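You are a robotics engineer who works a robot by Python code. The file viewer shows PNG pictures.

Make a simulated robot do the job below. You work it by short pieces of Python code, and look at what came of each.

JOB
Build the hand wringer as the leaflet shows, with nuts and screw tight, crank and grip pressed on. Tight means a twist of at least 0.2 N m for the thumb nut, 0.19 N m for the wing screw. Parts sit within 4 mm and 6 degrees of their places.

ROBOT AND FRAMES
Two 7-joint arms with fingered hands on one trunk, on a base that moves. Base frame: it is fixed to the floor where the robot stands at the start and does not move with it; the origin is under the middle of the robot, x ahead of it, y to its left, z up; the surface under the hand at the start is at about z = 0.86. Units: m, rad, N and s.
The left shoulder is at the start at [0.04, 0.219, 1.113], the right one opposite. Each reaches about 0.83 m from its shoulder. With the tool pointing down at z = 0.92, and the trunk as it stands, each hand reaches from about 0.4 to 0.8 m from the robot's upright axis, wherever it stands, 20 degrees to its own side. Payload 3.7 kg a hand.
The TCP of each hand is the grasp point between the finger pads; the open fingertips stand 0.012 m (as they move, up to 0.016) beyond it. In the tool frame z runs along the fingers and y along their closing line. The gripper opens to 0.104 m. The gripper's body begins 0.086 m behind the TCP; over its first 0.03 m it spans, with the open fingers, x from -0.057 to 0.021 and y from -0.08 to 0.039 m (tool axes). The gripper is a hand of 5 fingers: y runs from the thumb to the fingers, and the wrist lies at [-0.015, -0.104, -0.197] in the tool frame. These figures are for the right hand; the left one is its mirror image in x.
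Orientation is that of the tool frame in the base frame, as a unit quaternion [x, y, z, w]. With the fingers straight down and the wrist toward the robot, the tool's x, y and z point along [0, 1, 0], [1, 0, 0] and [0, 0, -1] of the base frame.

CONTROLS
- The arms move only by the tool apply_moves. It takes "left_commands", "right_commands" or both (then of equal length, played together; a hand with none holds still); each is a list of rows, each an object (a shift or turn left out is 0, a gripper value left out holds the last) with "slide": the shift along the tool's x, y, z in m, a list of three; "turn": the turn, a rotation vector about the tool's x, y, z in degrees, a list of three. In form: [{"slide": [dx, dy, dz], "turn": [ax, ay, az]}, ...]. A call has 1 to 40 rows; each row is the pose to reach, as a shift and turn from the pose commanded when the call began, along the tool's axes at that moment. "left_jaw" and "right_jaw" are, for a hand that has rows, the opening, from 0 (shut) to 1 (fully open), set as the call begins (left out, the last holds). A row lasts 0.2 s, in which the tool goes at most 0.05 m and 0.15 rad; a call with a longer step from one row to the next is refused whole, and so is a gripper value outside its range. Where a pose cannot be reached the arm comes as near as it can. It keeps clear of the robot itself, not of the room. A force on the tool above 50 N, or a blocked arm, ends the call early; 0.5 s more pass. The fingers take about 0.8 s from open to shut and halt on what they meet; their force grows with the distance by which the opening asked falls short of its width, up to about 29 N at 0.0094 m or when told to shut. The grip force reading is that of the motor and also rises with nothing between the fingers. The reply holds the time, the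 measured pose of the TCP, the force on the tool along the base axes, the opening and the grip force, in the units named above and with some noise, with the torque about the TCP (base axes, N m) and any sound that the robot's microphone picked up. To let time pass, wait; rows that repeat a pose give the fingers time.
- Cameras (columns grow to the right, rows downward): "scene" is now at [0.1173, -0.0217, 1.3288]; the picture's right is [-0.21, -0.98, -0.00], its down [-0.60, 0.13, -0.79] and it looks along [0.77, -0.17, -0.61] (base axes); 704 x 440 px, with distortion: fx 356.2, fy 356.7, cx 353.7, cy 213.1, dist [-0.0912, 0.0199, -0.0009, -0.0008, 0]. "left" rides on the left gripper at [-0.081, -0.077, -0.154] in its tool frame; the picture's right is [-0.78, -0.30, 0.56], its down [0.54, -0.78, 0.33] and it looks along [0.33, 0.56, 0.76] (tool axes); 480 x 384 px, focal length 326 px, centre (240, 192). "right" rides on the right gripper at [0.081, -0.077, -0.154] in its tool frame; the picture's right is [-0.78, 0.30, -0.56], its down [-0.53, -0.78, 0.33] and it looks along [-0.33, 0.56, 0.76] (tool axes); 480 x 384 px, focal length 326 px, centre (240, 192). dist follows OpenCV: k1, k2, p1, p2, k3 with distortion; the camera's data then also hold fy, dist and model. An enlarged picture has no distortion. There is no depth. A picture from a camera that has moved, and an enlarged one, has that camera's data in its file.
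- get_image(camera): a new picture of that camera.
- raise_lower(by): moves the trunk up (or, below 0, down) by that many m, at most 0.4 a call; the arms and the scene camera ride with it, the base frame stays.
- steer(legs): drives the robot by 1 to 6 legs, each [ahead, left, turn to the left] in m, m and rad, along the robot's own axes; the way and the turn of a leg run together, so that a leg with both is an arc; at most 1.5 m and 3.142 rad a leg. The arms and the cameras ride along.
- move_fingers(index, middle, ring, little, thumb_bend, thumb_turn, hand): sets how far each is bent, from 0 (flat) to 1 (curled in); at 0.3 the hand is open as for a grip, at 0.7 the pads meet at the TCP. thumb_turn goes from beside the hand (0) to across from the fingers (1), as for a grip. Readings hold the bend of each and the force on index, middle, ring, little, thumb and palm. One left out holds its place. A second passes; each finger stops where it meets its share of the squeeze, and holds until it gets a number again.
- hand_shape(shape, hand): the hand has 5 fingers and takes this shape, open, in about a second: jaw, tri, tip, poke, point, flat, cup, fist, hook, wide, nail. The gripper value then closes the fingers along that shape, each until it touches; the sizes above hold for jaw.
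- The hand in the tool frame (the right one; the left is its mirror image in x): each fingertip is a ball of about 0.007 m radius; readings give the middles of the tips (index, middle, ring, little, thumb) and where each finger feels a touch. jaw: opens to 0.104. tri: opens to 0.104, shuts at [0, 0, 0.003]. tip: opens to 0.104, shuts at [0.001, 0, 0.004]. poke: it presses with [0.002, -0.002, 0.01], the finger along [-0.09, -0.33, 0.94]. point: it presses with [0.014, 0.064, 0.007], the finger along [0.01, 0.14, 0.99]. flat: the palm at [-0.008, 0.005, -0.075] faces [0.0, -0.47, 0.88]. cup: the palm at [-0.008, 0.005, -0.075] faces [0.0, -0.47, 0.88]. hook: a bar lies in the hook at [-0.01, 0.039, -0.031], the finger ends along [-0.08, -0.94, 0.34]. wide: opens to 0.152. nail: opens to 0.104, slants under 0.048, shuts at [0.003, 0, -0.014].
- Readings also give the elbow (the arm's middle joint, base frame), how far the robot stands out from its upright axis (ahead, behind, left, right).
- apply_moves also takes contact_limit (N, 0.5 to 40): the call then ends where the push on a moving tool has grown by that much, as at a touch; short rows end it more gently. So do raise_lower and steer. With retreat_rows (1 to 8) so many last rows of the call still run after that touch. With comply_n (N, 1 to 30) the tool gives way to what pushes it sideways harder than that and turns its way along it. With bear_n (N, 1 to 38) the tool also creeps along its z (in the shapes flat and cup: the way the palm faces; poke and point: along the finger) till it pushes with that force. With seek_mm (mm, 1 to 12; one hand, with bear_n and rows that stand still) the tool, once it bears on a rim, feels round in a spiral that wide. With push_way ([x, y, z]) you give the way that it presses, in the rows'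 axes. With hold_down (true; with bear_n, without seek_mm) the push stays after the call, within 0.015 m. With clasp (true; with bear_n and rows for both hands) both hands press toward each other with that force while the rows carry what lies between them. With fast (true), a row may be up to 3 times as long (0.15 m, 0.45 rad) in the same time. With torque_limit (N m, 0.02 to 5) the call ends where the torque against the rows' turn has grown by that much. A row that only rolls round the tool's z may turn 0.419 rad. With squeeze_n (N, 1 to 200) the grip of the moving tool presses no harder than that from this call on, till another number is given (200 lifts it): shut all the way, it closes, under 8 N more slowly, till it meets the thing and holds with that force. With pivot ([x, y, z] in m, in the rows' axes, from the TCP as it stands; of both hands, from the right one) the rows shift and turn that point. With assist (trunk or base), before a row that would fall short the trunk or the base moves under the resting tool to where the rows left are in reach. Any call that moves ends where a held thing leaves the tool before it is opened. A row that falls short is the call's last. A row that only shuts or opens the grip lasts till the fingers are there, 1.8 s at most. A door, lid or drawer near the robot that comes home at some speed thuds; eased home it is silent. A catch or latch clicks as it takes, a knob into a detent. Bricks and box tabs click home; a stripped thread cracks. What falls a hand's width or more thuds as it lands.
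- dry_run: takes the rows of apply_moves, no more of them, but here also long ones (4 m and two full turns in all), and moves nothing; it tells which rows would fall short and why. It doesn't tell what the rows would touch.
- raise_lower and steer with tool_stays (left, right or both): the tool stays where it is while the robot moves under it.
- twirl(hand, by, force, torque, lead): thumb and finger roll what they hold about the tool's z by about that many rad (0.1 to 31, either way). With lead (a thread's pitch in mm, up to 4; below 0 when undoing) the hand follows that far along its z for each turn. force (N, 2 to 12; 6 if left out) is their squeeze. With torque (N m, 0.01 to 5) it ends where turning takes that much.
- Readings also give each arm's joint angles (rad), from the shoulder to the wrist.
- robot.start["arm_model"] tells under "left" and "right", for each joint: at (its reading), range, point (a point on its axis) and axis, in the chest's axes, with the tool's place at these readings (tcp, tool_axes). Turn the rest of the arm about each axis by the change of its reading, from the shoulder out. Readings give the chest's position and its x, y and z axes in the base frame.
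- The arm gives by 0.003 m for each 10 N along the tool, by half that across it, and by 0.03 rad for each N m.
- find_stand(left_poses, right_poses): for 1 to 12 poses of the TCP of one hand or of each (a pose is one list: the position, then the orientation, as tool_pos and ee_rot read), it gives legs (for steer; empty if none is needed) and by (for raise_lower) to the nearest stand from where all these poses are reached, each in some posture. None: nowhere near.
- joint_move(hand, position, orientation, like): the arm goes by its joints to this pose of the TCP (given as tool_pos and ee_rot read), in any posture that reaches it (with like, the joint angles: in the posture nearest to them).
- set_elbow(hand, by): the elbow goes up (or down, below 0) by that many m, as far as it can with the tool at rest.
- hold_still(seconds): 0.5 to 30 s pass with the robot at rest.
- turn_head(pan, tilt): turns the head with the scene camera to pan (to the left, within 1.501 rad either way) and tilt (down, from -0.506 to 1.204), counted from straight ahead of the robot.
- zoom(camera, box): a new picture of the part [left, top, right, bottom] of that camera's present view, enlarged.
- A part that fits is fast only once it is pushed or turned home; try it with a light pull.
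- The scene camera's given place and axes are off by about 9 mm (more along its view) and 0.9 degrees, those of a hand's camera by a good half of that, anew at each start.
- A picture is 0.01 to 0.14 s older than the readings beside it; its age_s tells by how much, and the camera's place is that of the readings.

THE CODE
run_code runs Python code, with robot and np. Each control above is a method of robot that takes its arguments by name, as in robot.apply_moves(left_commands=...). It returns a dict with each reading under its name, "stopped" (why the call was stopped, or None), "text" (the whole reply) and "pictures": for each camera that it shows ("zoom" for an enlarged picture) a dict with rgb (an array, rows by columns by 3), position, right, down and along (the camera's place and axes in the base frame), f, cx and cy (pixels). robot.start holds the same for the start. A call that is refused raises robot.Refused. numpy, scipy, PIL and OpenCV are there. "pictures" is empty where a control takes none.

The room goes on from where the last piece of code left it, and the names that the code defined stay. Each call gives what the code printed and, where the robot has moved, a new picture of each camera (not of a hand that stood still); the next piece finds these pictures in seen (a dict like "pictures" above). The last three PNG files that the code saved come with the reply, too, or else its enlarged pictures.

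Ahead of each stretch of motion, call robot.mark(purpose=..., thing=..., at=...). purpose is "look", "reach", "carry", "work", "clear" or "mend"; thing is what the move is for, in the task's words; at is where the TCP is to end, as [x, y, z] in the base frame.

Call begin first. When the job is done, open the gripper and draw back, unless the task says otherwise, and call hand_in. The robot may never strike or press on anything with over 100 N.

Request:
begin()

```text
The code runs in /workdir/runs/start0.
clock: 0.0
left_tool_pos: [0.5903, 0.1473, 1.1643]
left_ee_rot: [0.707, 0.707, 0.0, 0.0]
left_contact_force: [0.1, -0.7, 0.4]
left_moment: [0.02, 0.0, 0.01]
left_width: 0.1037
left_gripper_force: 0.0
left_shape: jaw
left_bend: [0.3, 0.3, 0.3, 0.3, 0.3, 0.97]
left_finger forces: [0.0, 0.0, 0.1, 0.1, 0.0, 0.0]
left_fingertips: [[-0.0051, 0.0586, 0.003], [0.0108, 0.0592, 0.0046], [0.0276, 0.06, -0.0003], [0.0432, 0.0579, -0.0188], [-0.0003, -0.0587, 0.0018]]
left_joint angles: [1.658, 0.339, -0.778, 1.288, 0.866, -1.899, 0.614]
left_elbow: [0.3418, 0.3078, 1.1543]
right_tool_pos: [0.4213, -0.2502, 1.1452]
right_ee_rot: [0.707, 0.707, 0.0, -0.001]
right_contact_force: [0.3, 0.2, 0.7]
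right_moment: [0.04, -0.02, -0.03]
right_width: 0.1033
right_gripper_force: 0.0
right_shape: jaw
right_bend: [0.3, 0.3, 0.3, 0.3, 0.3, 0.97]
right_finger forces: [0.1, 0.0, 0.0, 0.0, 0.0, 0.1]
right_fingertips: [[0.0062, 0.0578, 0.0028], [-0.0111, 0.0594, 0.0043], [-0.027, 0.0586, -0.0007], [-0.0434, 0.0569, -0.0188], [0.0002, -0.0584, 0.0026]]
right_joint angles: [1.627, 0.916, -0.745, 2.009, -1.766, 2.009, -2.239]
right_elbow: [0.2415, -0.4632, 1.1408]
trunk travel left (down, up): [-0.35, 0.121]
robot x, y, heading: [0.0015, 0.0024, 0.002]
stands out: [0.666, 0.373, 0.389, 0.542]
chest position: [0.0023, -0.0007, 1.1124]
chest axes: [[1.0, 0.0, -0.0023], [0.0, 1.0, 0.0008], [0.0023, -0.0008, 1.0]]
head pan, tilt: [-0.216, 0.66]
at 0 s; pictures: scene, right, left
```

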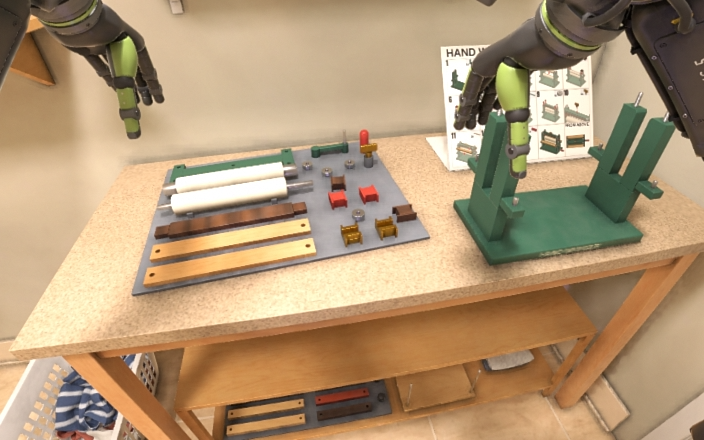

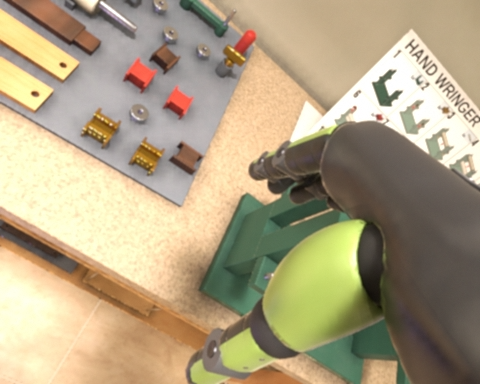

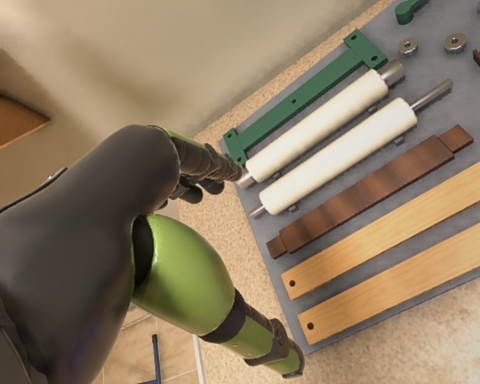

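```python
from PIL import Image
import numpy as np
print(robot.start.keys())
print(robot.start['arm_model'])
def save(p,name):
    Image.fromarray(np.asarray(p['rgb']).astype('uint8')).save(name)
z=robot.zoom(camera='scene',box=[430,30,610,180]); print(z['text'], z['pictures']['zoom']['rgb'].shape)
z2=robot.zoom(camera='scene',box=[280,120,440,260])
z3=robot.zoom(camera='scene',box=[130,130,330,300])
```

```text
dict_keys(['stopped', 'text', 'clock', 'left_tool_pos', 'left_ee_rot', 'left_contact_force', 'left_moment', 'left_width', 'left_gripper_force', 'left_shape', 'left_bend', 'left_finger forces', 'left_fingertips', 'left_joint angles', 'left_elbow', 'right_tool_pos', 'right_ee_rot', 'right_contact_force', 'right_moment', 'right_width', 'right_gripper_force', 'right_shape', 'right_bend', 'right_finger forces', 'right_fingertips', 'right_joint angles', 'right_elbow', 'trunk travel left (down, up)', 'robot x, y, heading', 'stands out', 'chest position', 'chest axes', 'head pan, tilt', 'pictures', 'arm_model'])
{'left': {'at': [1.65859, 0.33807, -0.77894, 1.2884, 0.86568, -1.89857, 0.61366], 'range': [[-1.15192, 2.96706], [-0.40143, 2.56563], [-2.56563, 2.56563], [0.03491, 2.51327], [-2.86234, 2.86234], [-2.00713, 2.00713], [-3.00197, 3.00197]], 'point': [[0.0375, 0.1515, 0.0006], [0.0375, 0.22, 0.0005], [0.1269, 0.2516, 0.0086], [0.3389, 0.312, 0.0419], [0.3956, 0.2711, 0.1074], [0.4799, 0.1629, 0.2517], [0.5131, 0.1629, 0.2079]], 'axis': [[0.0, -1.0, 0.0008], [-0.0899, 0.0008, 0.9959], [-0.9396, -0.3318, -0.0846], [0.2983, -0.6719, -0.678], [-0.4233, 0.5435, -0.7249], [-0.4582, -0.8186, -0.3463], [-0.6038, 0.0007, 0.7972]], 'slides': [False, False, False, False, False, False, False], 'tcp': [0.5848, 0.1477, 0.0548], 'tool_axes': [[-0.001, 1.0, -0.0017], [1.0, 0.001,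 0.0025], [0.0025, -0.0017, -1.0]]}, 'right': {'at': [1.6263, 0.91665, -0.7456, 2.00957, -1.76662, 2.0094, -2.23891], 'range': [[-1.15192, 2.96706], [-0.40143, 2.56563], [-2.56563, 2.56563], [0.03491, 2.51327], [-2.86234, 2.86234], [-2.00713, 2.00713], [-3.00197, 3.00197]], 'point': [[0.0375, -0.1498, 0.0008], [0.0375, -0.2183, 0.0008], [0.0953, -0.2938, 0.0042], [0.2401, -0.4617, 0.0275], [0.2731, -0.4059, 0.098], [0.3109, -0.2642, 0.2327], [0.3442, -0.2643, 0.1889]], 'axis': [[0.0, -1.0, 0.0008], [0.0577, -0.0008, -0.9983], [0.6075, -0.7935, 0.0357], [-0.6211, -0.4466, 0.644], [0.19, 0.7114, 0.6766], [-0.6249, 0.6191, -0.4755], [0.6048, -0.0011, -0.7964]], 'slides': [False, False, False, False, False, False, False], 'tcp': [0.4161, -0.2495, 0.0358], 'tool_axes': [[0.0003, 1.0, -0.0012], [1.0, -0.0003, 0.0038], [0.0038, -0.0012, -1.0]]}}
2.72 times; it has an f, cx and cy of its own (442, 704, 3)
at 0 s; pictures: 002_zoom.png, 003_zoom.png, 004_zoom.png
```

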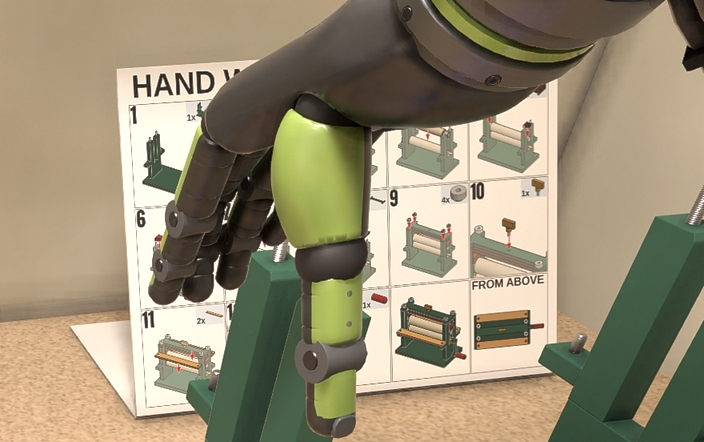

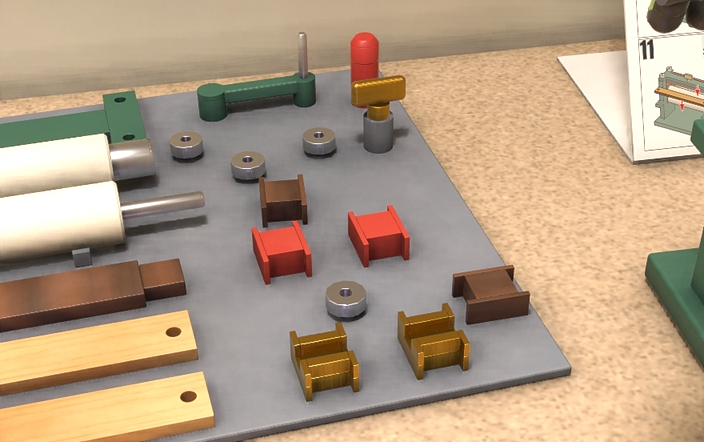

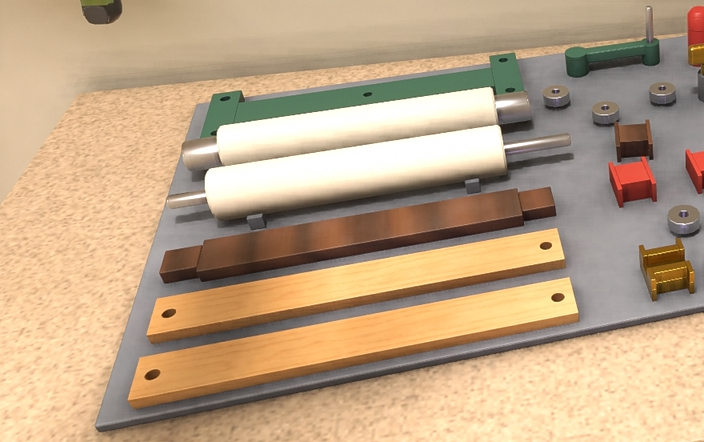

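```python
z=robot.zoom(camera='right',box=[320,20,480,190])
z2=robot.zoom(camera='scene',box=[440,80,704,280])
z3=robot.zoom(camera='scene',box=[200,340,560,440])
```

```text
at 0 s; pictures: 005_zoom.png, 006_zoom.png, 007_zoom.png
```

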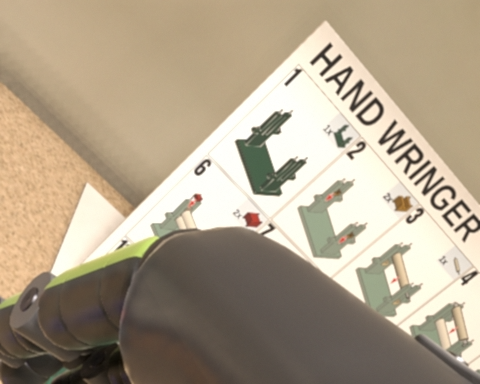

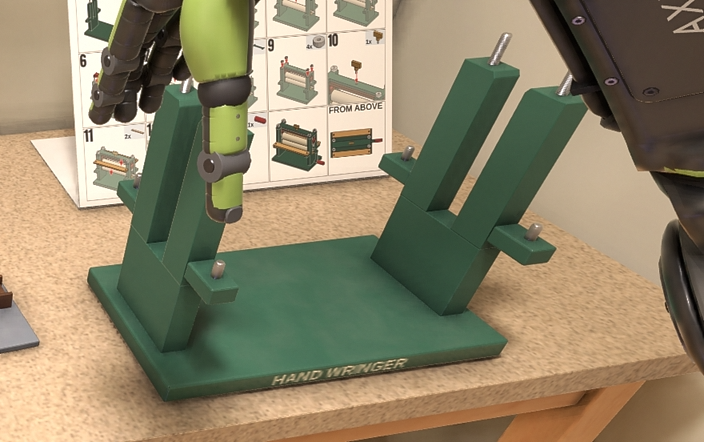

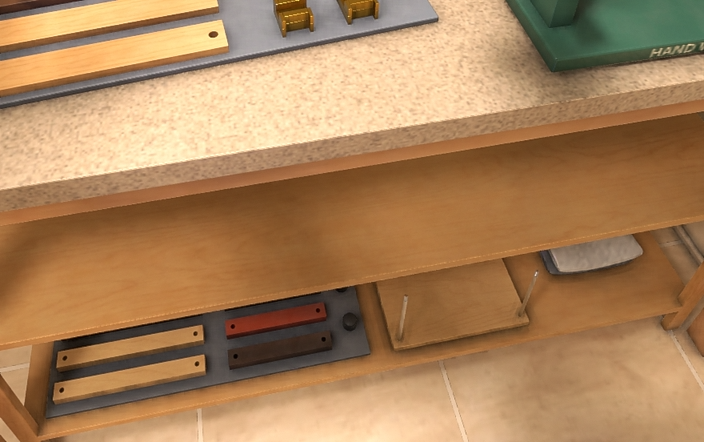

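```python
import cv2, json, pickle
from scipy.spatial.transform import Rotation as Rot, Slerp
np.set_printoptions(precision=4,suppress=True,linewidth=150)
P0=robot.start['pictures']
print({k:(v if k!='rgb' else None) for k,v in P0['scene'].items()})
print({k:(v if k!='rgb' else None) for k,v in P0['right'].items()})
print({k:(v if k!='rgb' else None) for k,v in z2['pictures']['zoom'].items()})
def camK(p):
    return np.array([[p['f'],0,p['cx']],[0,p.get('fy',p['f']),p['cy']],[0,0,1.]])
def camR(p): return np.array([p['right'],p['down'],p['along']],float).T
def ray(p,uv):
    d=p.get('dist')
    pt=np.array([[uv]],float)
    n=cv2.undistortPoints(pt,camK(p),np.array(d,float) if d is not None else None)[0,0]
    v=camR(p)@np.array([n[0],n[1],1.]); return np.array(p['position'],float),v/np.linalg.norm(v)
def onz(p,uv,z):
    o,v=ray(p,uv); return o+v*(z-o[2])/v[2]
def proj(p,X):
    X=np.atleast_2d(np.array(X,float)); c=(X-np.array(p['position']))@camR(p)
    d=p.get('dist')
    r,_=cv2.projectPoints(c,np.zeros(3),np.zeros(3),camK(p),np.array(d,float) if d is not None else None)
    return r[:,0].squeeze()
def tri(obs):
    A=np.zeros((3,3));b=np.zeros(3)
    for p,uv in obs:
        o,v=ray(p,uv);M=np.eye(3)-np.outer(v,v);A+=M;b+=M@o
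    X=np.linalg.solve(A,b)
    return X,[np.round(proj(p,X)-np.array(uv),1) for p,uv in obs]
S=P0['scene']
for n,uv in dict(tableFL=(10,350),tableFR=(700,243),tableBL=(125,165),matFL=(132,295),matFR=(430,238),matBR=(372,143),frFL=(490,265),frFR=(640,241),frBL=(454,208),leafL=(448,170),leafR=(592,157),br1=(351,240),br2=(386,234)).items():
    print(n,onz(S,uv,0.86))
print(tri([(S,(430,238)),(P0['right'],(181,205))]))
print(tri([(S,(358,213)),(P0['right'],(139,111))]))
print(tri([(S,(157,250)),(P0['left'],(292,283))]))
print(tri([(S,(152,275)),(P0['left'],(310,326))]))
```

```text
{'position': array([ 0.1173, -0.0217,  1.3288]), 'right': array([-0.2143, -0.9768, -0.0003]), 'down': array([-0.5999,  0.1319, -0.7891]), 'along': array([ 0.7708, -0.169 , -0.6143]), 'f': 356.2, 'cx': 353.7, 'cy': 213.1, 'fy': 356.7, 'dist': array([-0.0912,  0.0199, -0.0009, -0.0008,  0.    ]), 'model': 'radial', 'age_s': 0.045, 'rgb': None}
{'position': array([ 0.3436, -0.1685,  1.2992]), 'right': array([ 0.2957, -0.7768,  0.5561]), 'down': array([-0.7772, -0.534 , -0.3327]), 'along': array([ 0.5554, -0.3338, -0.7617]), 'f': 326.4, 'cx': 240.0, 'cy': 192.0, 'age_s': 0.05, 'rgb': None}
{'position': array([ 0.1173, -0.0217,  1.3288]), 'right': array([-0.2143, -0.9768, -0.0003]), 'down': array([-0.5999,  0.1319, -0.7891]), 'along': array([ 0.7708, -0.169 , -0.6143]), 'f': 720.4, 'cx': -115.6, 'cy': 293.4, 'age_s': 0.045, 'rgb': None}
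tableFL [0.4864 0.4313 0.86  ]
tableFR [ 0.4508 -0.8328  0.86  ]
tableBL [1.0449 0.4092 0.86  ]
matFL [0.5645 0.2669 0.86  ]
matFR [ 0.595  -0.2807  0.86  ]
matBR [ 1.0146 -0.2725  0.86  ]
frFL [ 0.5011 -0.3612  0.86  ]
frFR [ 0.4876 -0.7049  0.86  ]
frBL [ 0.6759 -0.3701  0.86  ]
leafL [ 0.8287 -0.4249  0.86  ]
leafR [ 0.8121 -0.8656  0.86  ]
br1 [ 0.6232 -0.1272  0.86  ]
br2 [ 0.6255 -0.1991  0.86  ]
(array([ 0.5671, -0.268 ,  0.8861]), [array([1.1, 0.3]), array([-0.7, -1.3])])
(array([ 0.6535, -0.1491,  0.8991]), [array([0.6, 0.4]), array([-0.3, -1. ])])
(array([0.6471, 0.2329, 0.8821]), [array([ 0.5, -0. ]), array([-0.5,  0.4])])
(array([0.5871, 0.2323, 0.8786]), [array([-0.4,  0. ]), array([ 0.4, -0.3])])
at 0 s; pictures: none, as the robot has not moved
```

```python
def zoom(cam,box,name=None,scale=1):
    r=robot.zoom(camera=cam,box=[float(b) for b in box]); p=r['pictures']['zoom']
    if name:
        im=Image.fromarray(np.asarray(p['rgb']).astype('uint8'))
        if scale!=1: im=im.resize((int(im.width*scale),int(im.height*scale)),Image.LANCZOS)
        im.save(name)
    return p
a=zoom('scene',[525,52,600,125],'a.png',2)
b=zoom('scene',[525,95,600,165],'b.png',2)
c=zoom('right',[365,45,445,125],'c.png',2)
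print(a['f'],b['f'],c['f'])
```

```text
1956.5 2095.7 1566.7
at 0 s; pictures: a.png, b.png, c.png
```

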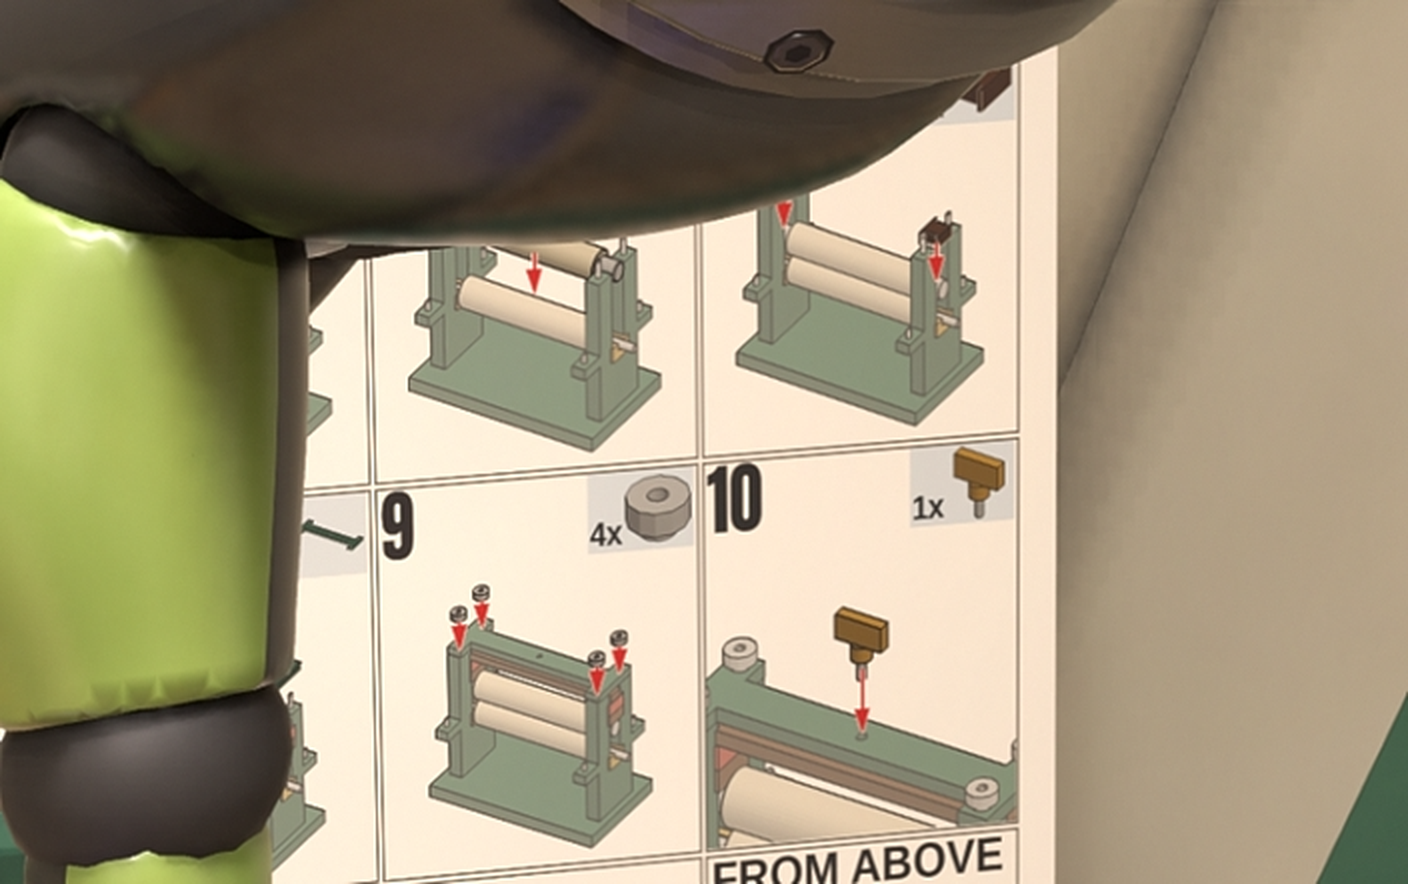

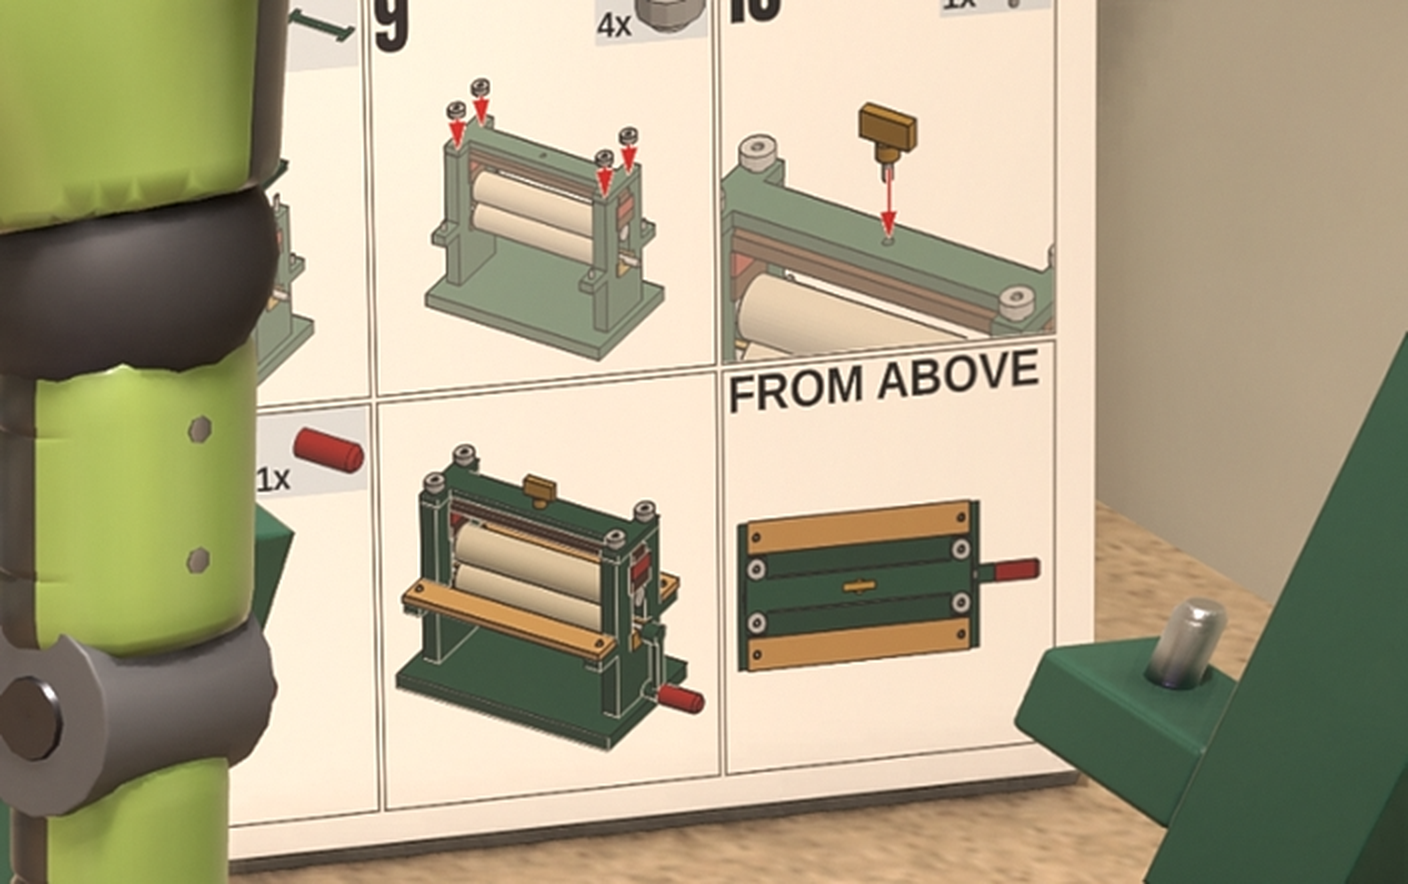

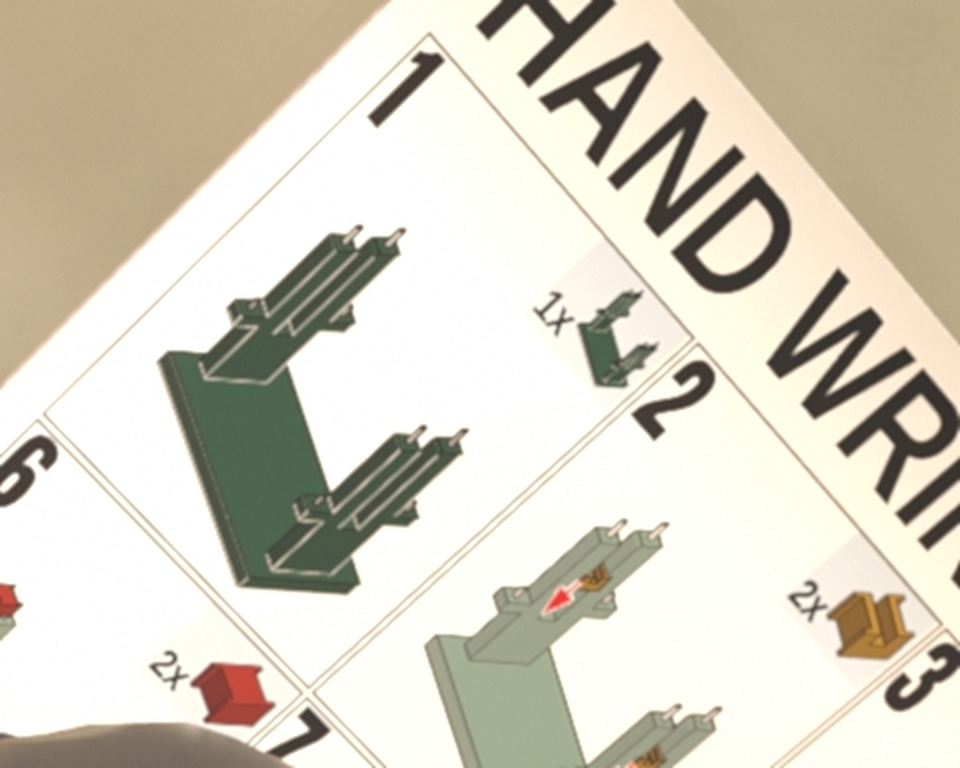

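```python
Z={}
Z['s_small']=zoom('scene',[320,170,425,250],'a.png',2)
Z['r_small']=zoom('right',[75,85,210,185],'b.png',2.5)
Z['s_back']=zoom('scene',[295,122,390,182],'c.png',2)
```

```text
at 0 s; pictures: a.png, b.png, c.png
```

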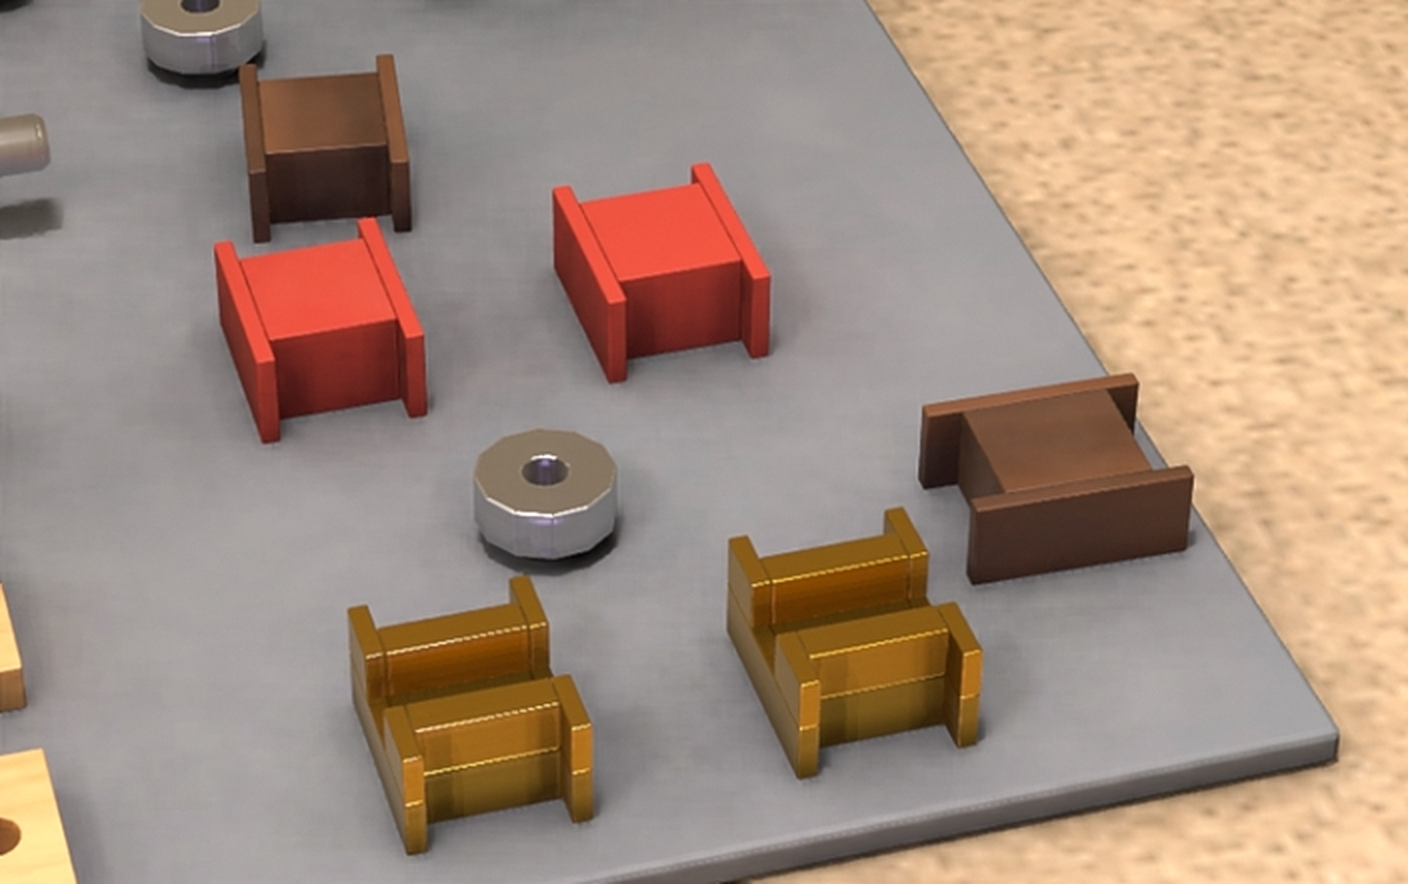

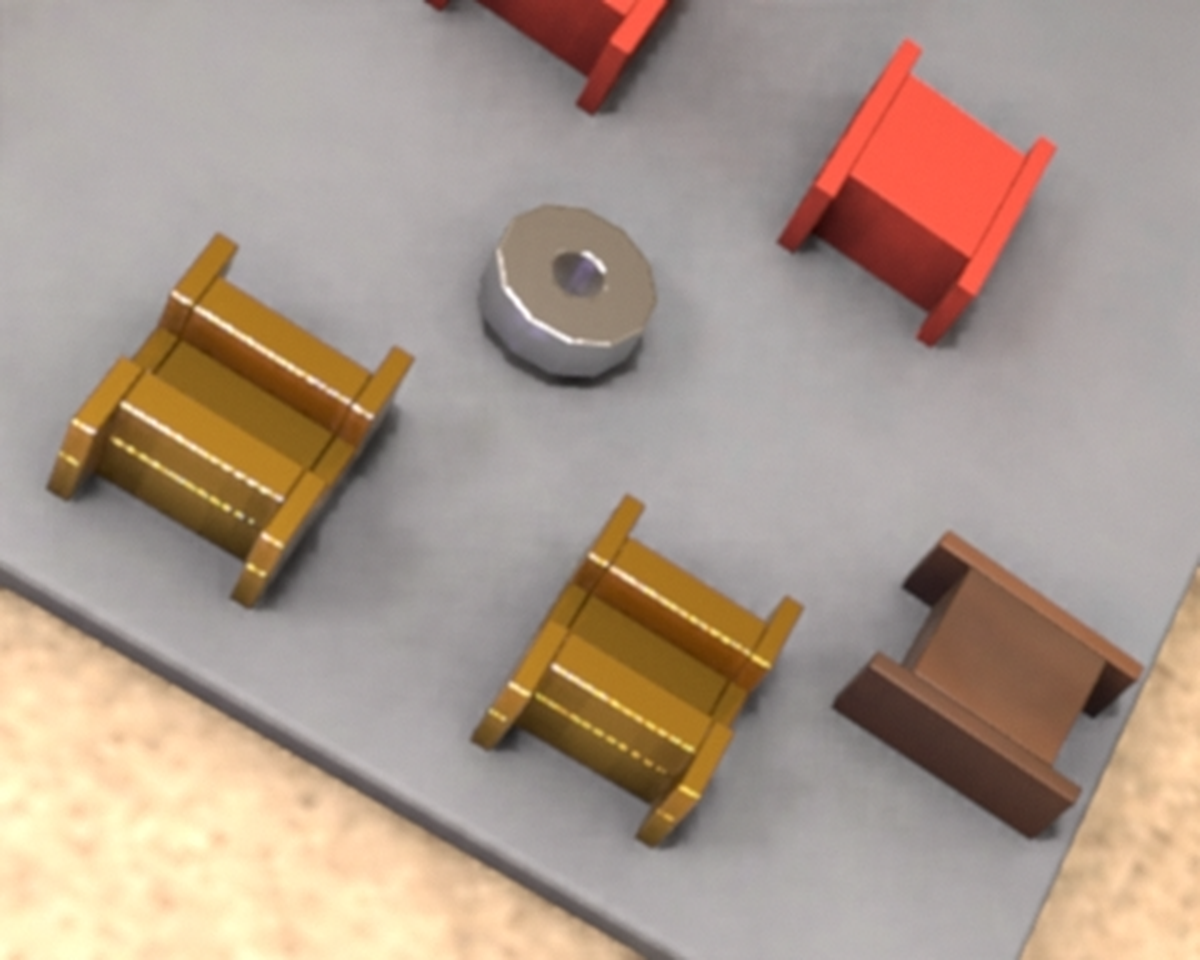

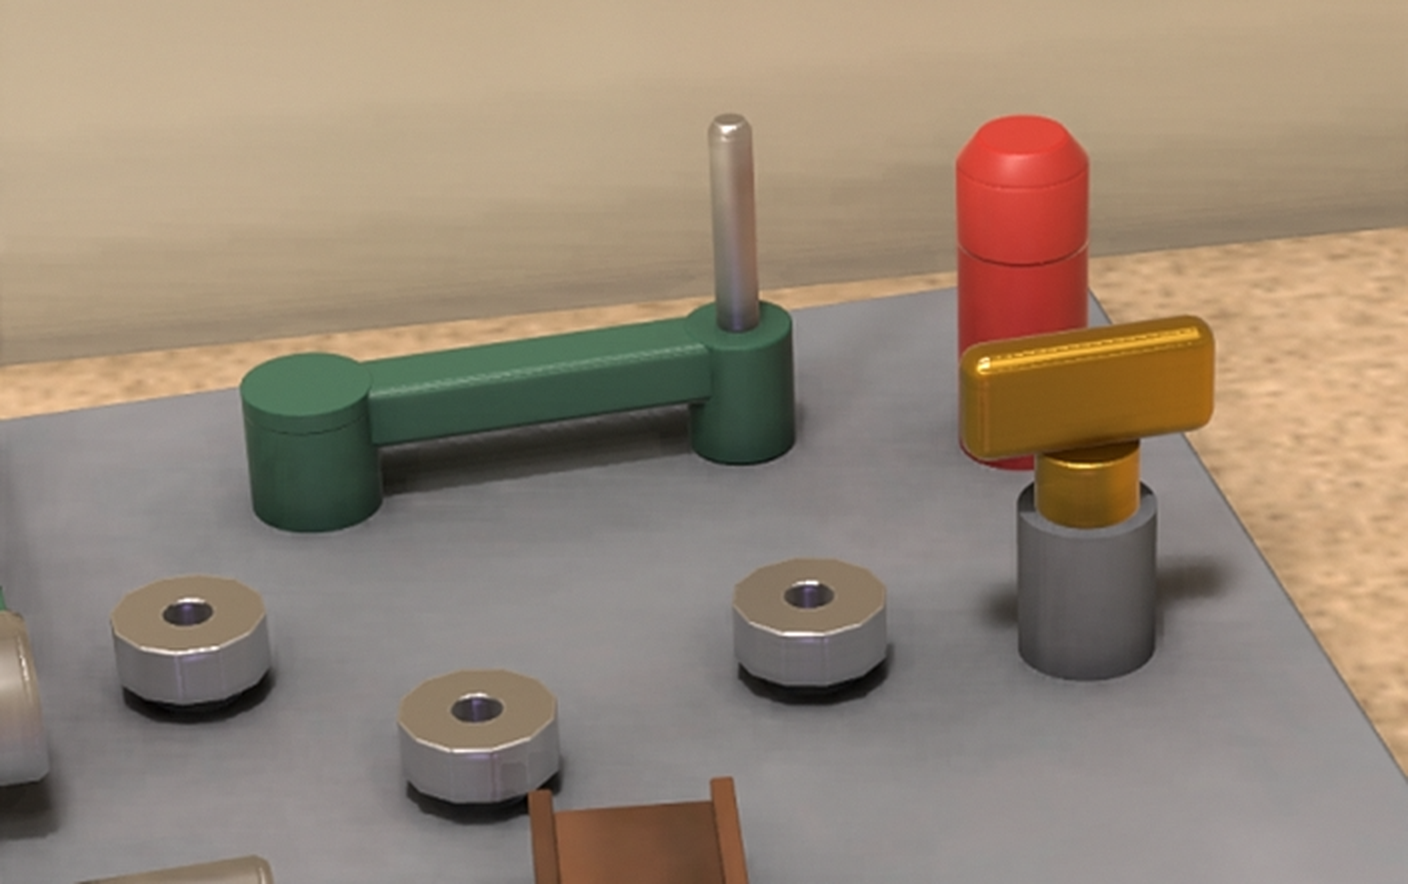

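```python
Z['s_upR']=zoom('scene',[570,85,690,250],'a.png',2)
Z['s_upL']=zoom('scene',[445,100,560,272],'b.png',2)
Z['r_upL']=zoom('right',[190,180,340,330],'c.png',2)
for uv in [(604,375),(630,420),(0,365),(60,345)]:
    print(onz(S,uv,0.0))
for uv in [(700,206),(660,180),(600,145),(400,138),(130,163)]:
    print(onz(S,uv,0.875))
```

```text
[ 0.5429 -1.138   0.    ]
[ 0.37   -1.1081  0.    ]
[1.0941 1.2685 0.    ]
[1.1511 1.0472 0.    ]
[ 0.5395 -0.9342  0.875 ]
[ 0.652  -0.9352  0.875 ]
[ 0.8472 -0.9192  0.875 ]
[ 0.9996 -0.351   0.875 ]
[1.0233 0.3847 0.875 ]
at 0 s; pictures: a.png, b.png, c.png
```

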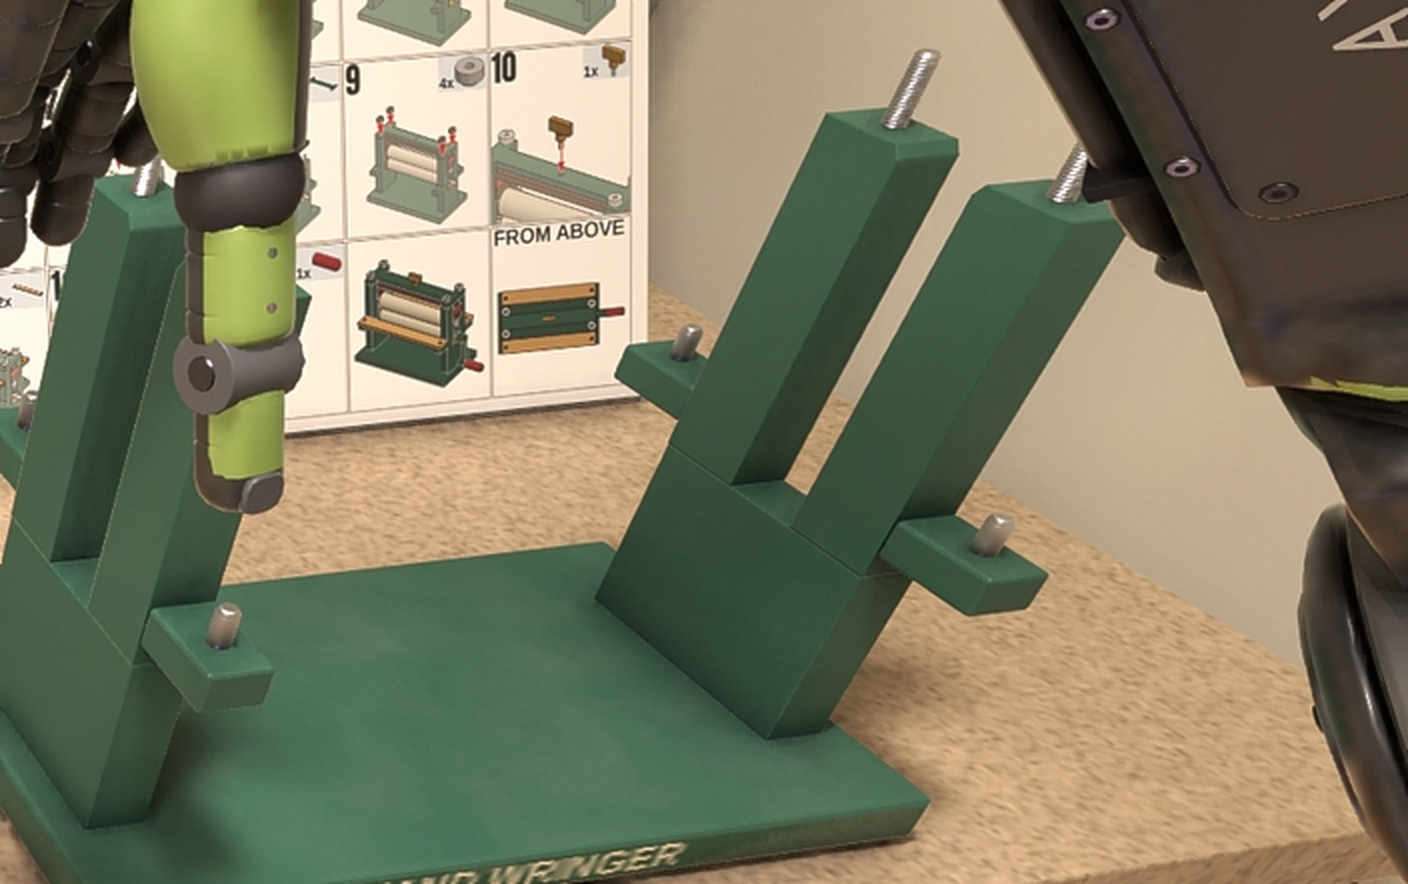

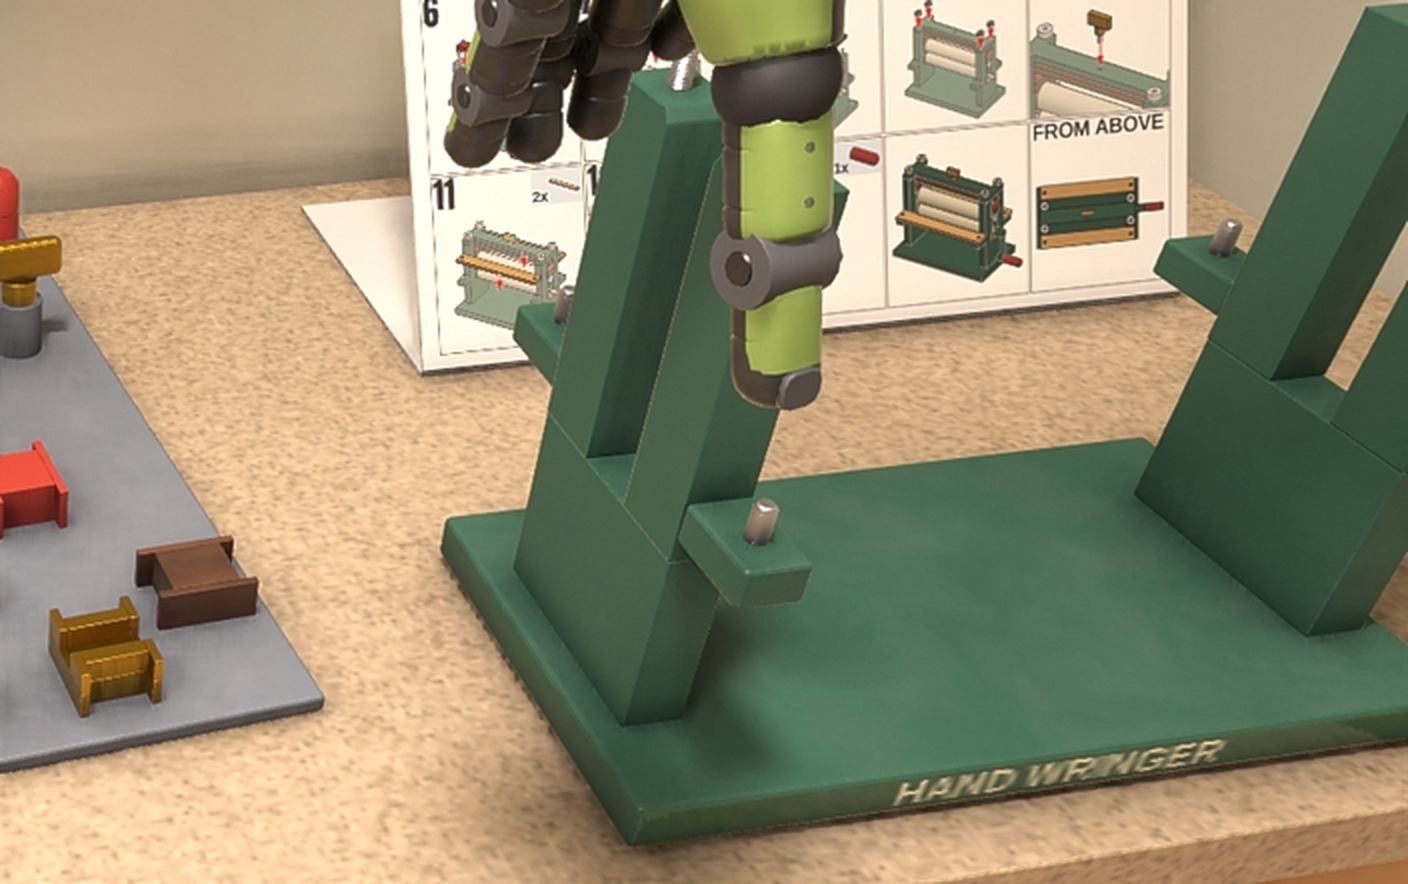

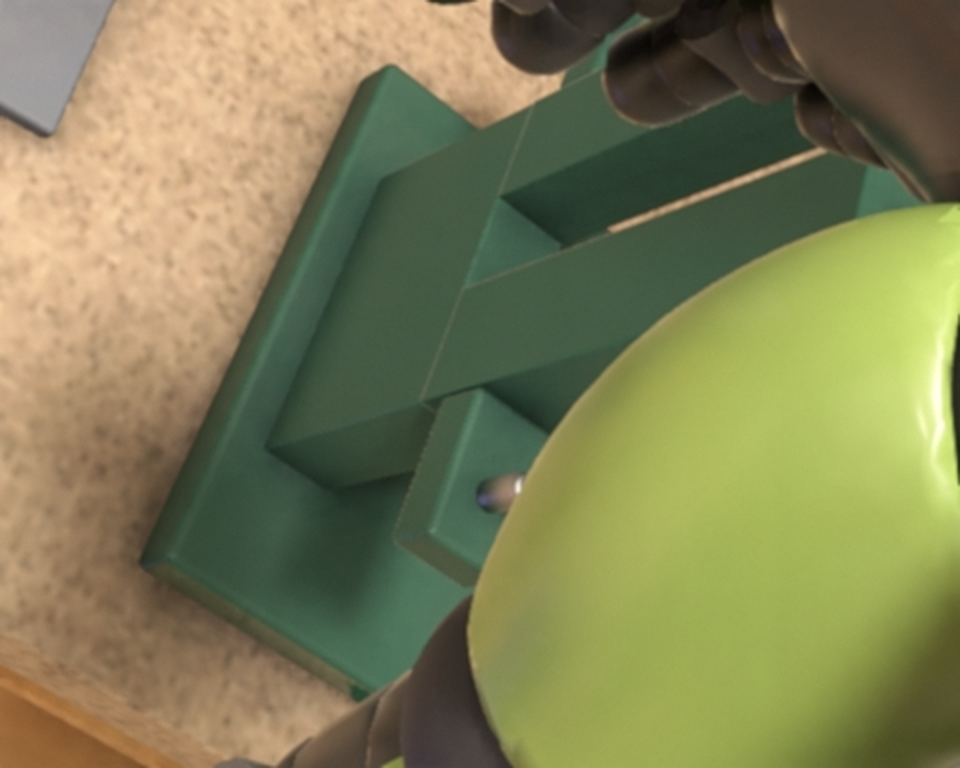

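```python
for i in range(3):
    r=robot.get_image(camera='right'); p=r['pictures']['right']
    print(p['position'],p['along'],p['right'], [k for k in r.keys()] if i==0 else '')
for i in range(2):
    r=robot.get_image(camera='scene'); p=r['pictures']['scene']
    print(p['position'],p['along'],p['right'])
print(r['text'])
print([repr(x) for x in Z['r_upL']['position']], Z['r_upL']['along'],Z['r_upL']['f'],Z['r_upL']['cx'],Z['r_upL']['cy'])
```

```text
[ 0.3436 -0.1685  1.2992] [ 0.5554 -0.3338 -0.7617] [ 0.2957 -0.7768  0.5561] ['stopped', 'text', 'taken', 'pictures']
[ 0.3436 -0.1685  1.2992] [ 0.5554 -0.3338 -0.7617] [ 0.2957 -0.7768  0.5561] 
[ 0.3436 -0.1685  1.2992] [ 0.5554 -0.3338 -0.7617] [ 0.2957 -0.7768  0.5561] 
[ 0.1173 -0.0217  1.3288] [ 0.7708 -0.169  -0.6143] [-0.2143 -0.9768 -0.0003]
[ 0.1173 -0.0217  1.3288] [ 0.7708 -0.169  -0.6143] [-0.2143 -0.9768 -0.0003]
taken
['np.float64(0.3436)', 'np.float64(-0.1685)', 'np.float64(1.2992)'] [ 0.5554 -0.3338 -0.7617] 835.5 176.0 30.7
at 0 s; pictures: none, as the robot has not moved
```

```python
lib=r'''
from scipy.optimize import least_squares
from PIL import ImageDraw
CAL={c:np.zeros(6) for c in ('scene','right','left')}
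def zoom(cam,box,name=None,scale=2):
    r=robot.zoom(camera=cam,box=[float(b) for b in box]); p=dict(r['pictures']['zoom']); p['cam']=cam; p['scale']=scale
    if name: show(p,name)
    return p
def pic(cam,scale=1):
    p=dict(robot.get_image(camera=cam)['pictures'][cam]); p['cam']=cam; p['scale']=scale; return p
def show(p,name,segs=None,pts=None,crop=None):
    s=p.get('scale',1)
    im=Image.fromarray(np.asarray(p['rgb']).astype('uint8'))
    if s!=1: im=im.resize((int(round(im.width*s)),int(round(im.height*s))),Image.LANCZOS)
    d=ImageDraw.Draw(im)
    if segs is not None:
        for a,b in segs:
            q=PJ(p,np.array([a,b])); d.line([tuple(q[0]),tuple(q[1])],fill=(0,255,255),width=1)
    if pts is not None:
        for q in PJ(p,np.array(pts)):
            d.line([(q[0]-5,q[1]),(q[0]+5,q[1])],fill=(255,0,255)); d.line([(q[0],q[1]-5),(q[0],q[1]+5)],fill=(255,0,255))
    if crop: im=im.crop(crop)
    im.save(name)
def orth(M):
    u,_,vt=np.linalg.svd(M); return u@vt
def pose(p,cal=None):
    c=(cal or CAL)[p['cam']]
    if '_R' not in p: p['_R']=orth(camR(p))
    R=p['_R']; o=np.array(p['position'],float)
    d=p.get('dp',None)
    if d is not None: c=c+d
    return o+R@c[:3], R@Rot.from_rotvec(c[3:]).as_matrix()
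def PJ(p,X,cal=None):
    o,R=pose(p,cal); c=(np.atleast_2d(X)-o)@R
    x=c[:,0]/c[:,2]; y=c[:,1]/c[:,2]
    d=p.get('dist')
    if d is not None:
        r2=x*x+y*y; k=1+d[0]*r2+d[1]*r2*r2+d[4]*r2**3
        x,y=x*k+2*d[2]*x*y+d[3]*(r2+2*x*x), y*k+d[2]*(r2+2*y*y)+2*d[3]*x*y
    s=p.get('scale',1)
    return np.stack([(x*p['f']+p['cx'])*s,(y*p.get('fy',p['f'])+p['cy'])*s],1)
def RAY(p,uv,cal=None):
    s=p.get('scale',1); d=p.get('dist')
    n=cv2.undistortPoints(np.array([[uv]],float)/s,camK(p),np.array(d,float) if d is not None else None)[0,0]
    o,R=pose(p,cal); v=R@np.array([n[0],n[1],1.]); return o,v/np.linalg.norm(v)
def ONZ(p,uv,z):
    o,v=RAY(p,uv); return o+v*(z-o[2])/v[2]
def ONP(p,uv,pt,n):
    o,v=RAY(p,uv); return o+v*np.dot(np.array(pt)-o,n)/np.dot(v,n)
def TRI(obs):
    A=np.zeros((3,3));b=np.zeros(3)
    for p,uv in obs:
        o,v=RAY(p,uv);M=np.eye(3)-np.outer(v,v);A+=M;b+=M@o
    X=np.linalg.solve(A,b)
    return X,np.round([PJ(p,X)[0]-np.array(uv) for p,uv in obs],1).tolist()
def Rz(a): return Rot.from_rotvec([0,0,a]).as_matrix()
def zoomat(cam,X,half,name=None,scale=2):
    p=pic(cam); q=PJ(p,np.array(X))[0]; o,R=pose(p); dist=((np.array(X)-o)@R)[2]
    h=half*p['f']/dist; H,W=p['rgb'].shape[:2]; w=h*W/H
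    box=[max(0,q[0]-w),max(0,q[1]-h),min(W,q[0]+w),min(H,q[1]+h)]
    return zoom(cam,box,name,scale)
'''
open('lib1.py','w').write(lib); exec(lib)
for k in Z: Z[k]['cam']='scene' if k[0]=='s' else 'right'; Z[k]['scale']=2
Z['r_small']['scale']=2.5
st=robot.start
for h in ('right','left'):
    Rt=Rot.from_quat(st[h+'_ee_rot']).as_matrix(); p=P0[h]
    print(Rt.T@(p['position']-np.array(st[h+'_tool_pos'])), Rt.T@camR(p), st[h+'_ee_rot'])
Z['l_all']=zoom('left',[210,15,480,260],'a.png',2.5)
Z['l_front']=zoom('left',[240,190,420,360],'b.png',2)
Z['s_long']=zoom('scene',[135,140,325,295],'c.png',2)
```

```text
[ 0.0819 -0.0779 -0.1538] [[-0.776  -0.5345 -0.3349]
 [ 0.2949 -0.7767  0.5565]
 [-0.5576  0.333   0.7604]] [0.707, 0.707, 0.0, -0.001]
[-0.0815 -0.0777 -0.1542] [[-0.7765  0.5344  0.3339]
 [-0.2964 -0.7774  0.5548]
 [ 0.556   0.3319  0.762 ]] [0.707, 0.707, 0.0, 0.0]
at 0 s; pictures: a.png, b.png, c.png
```

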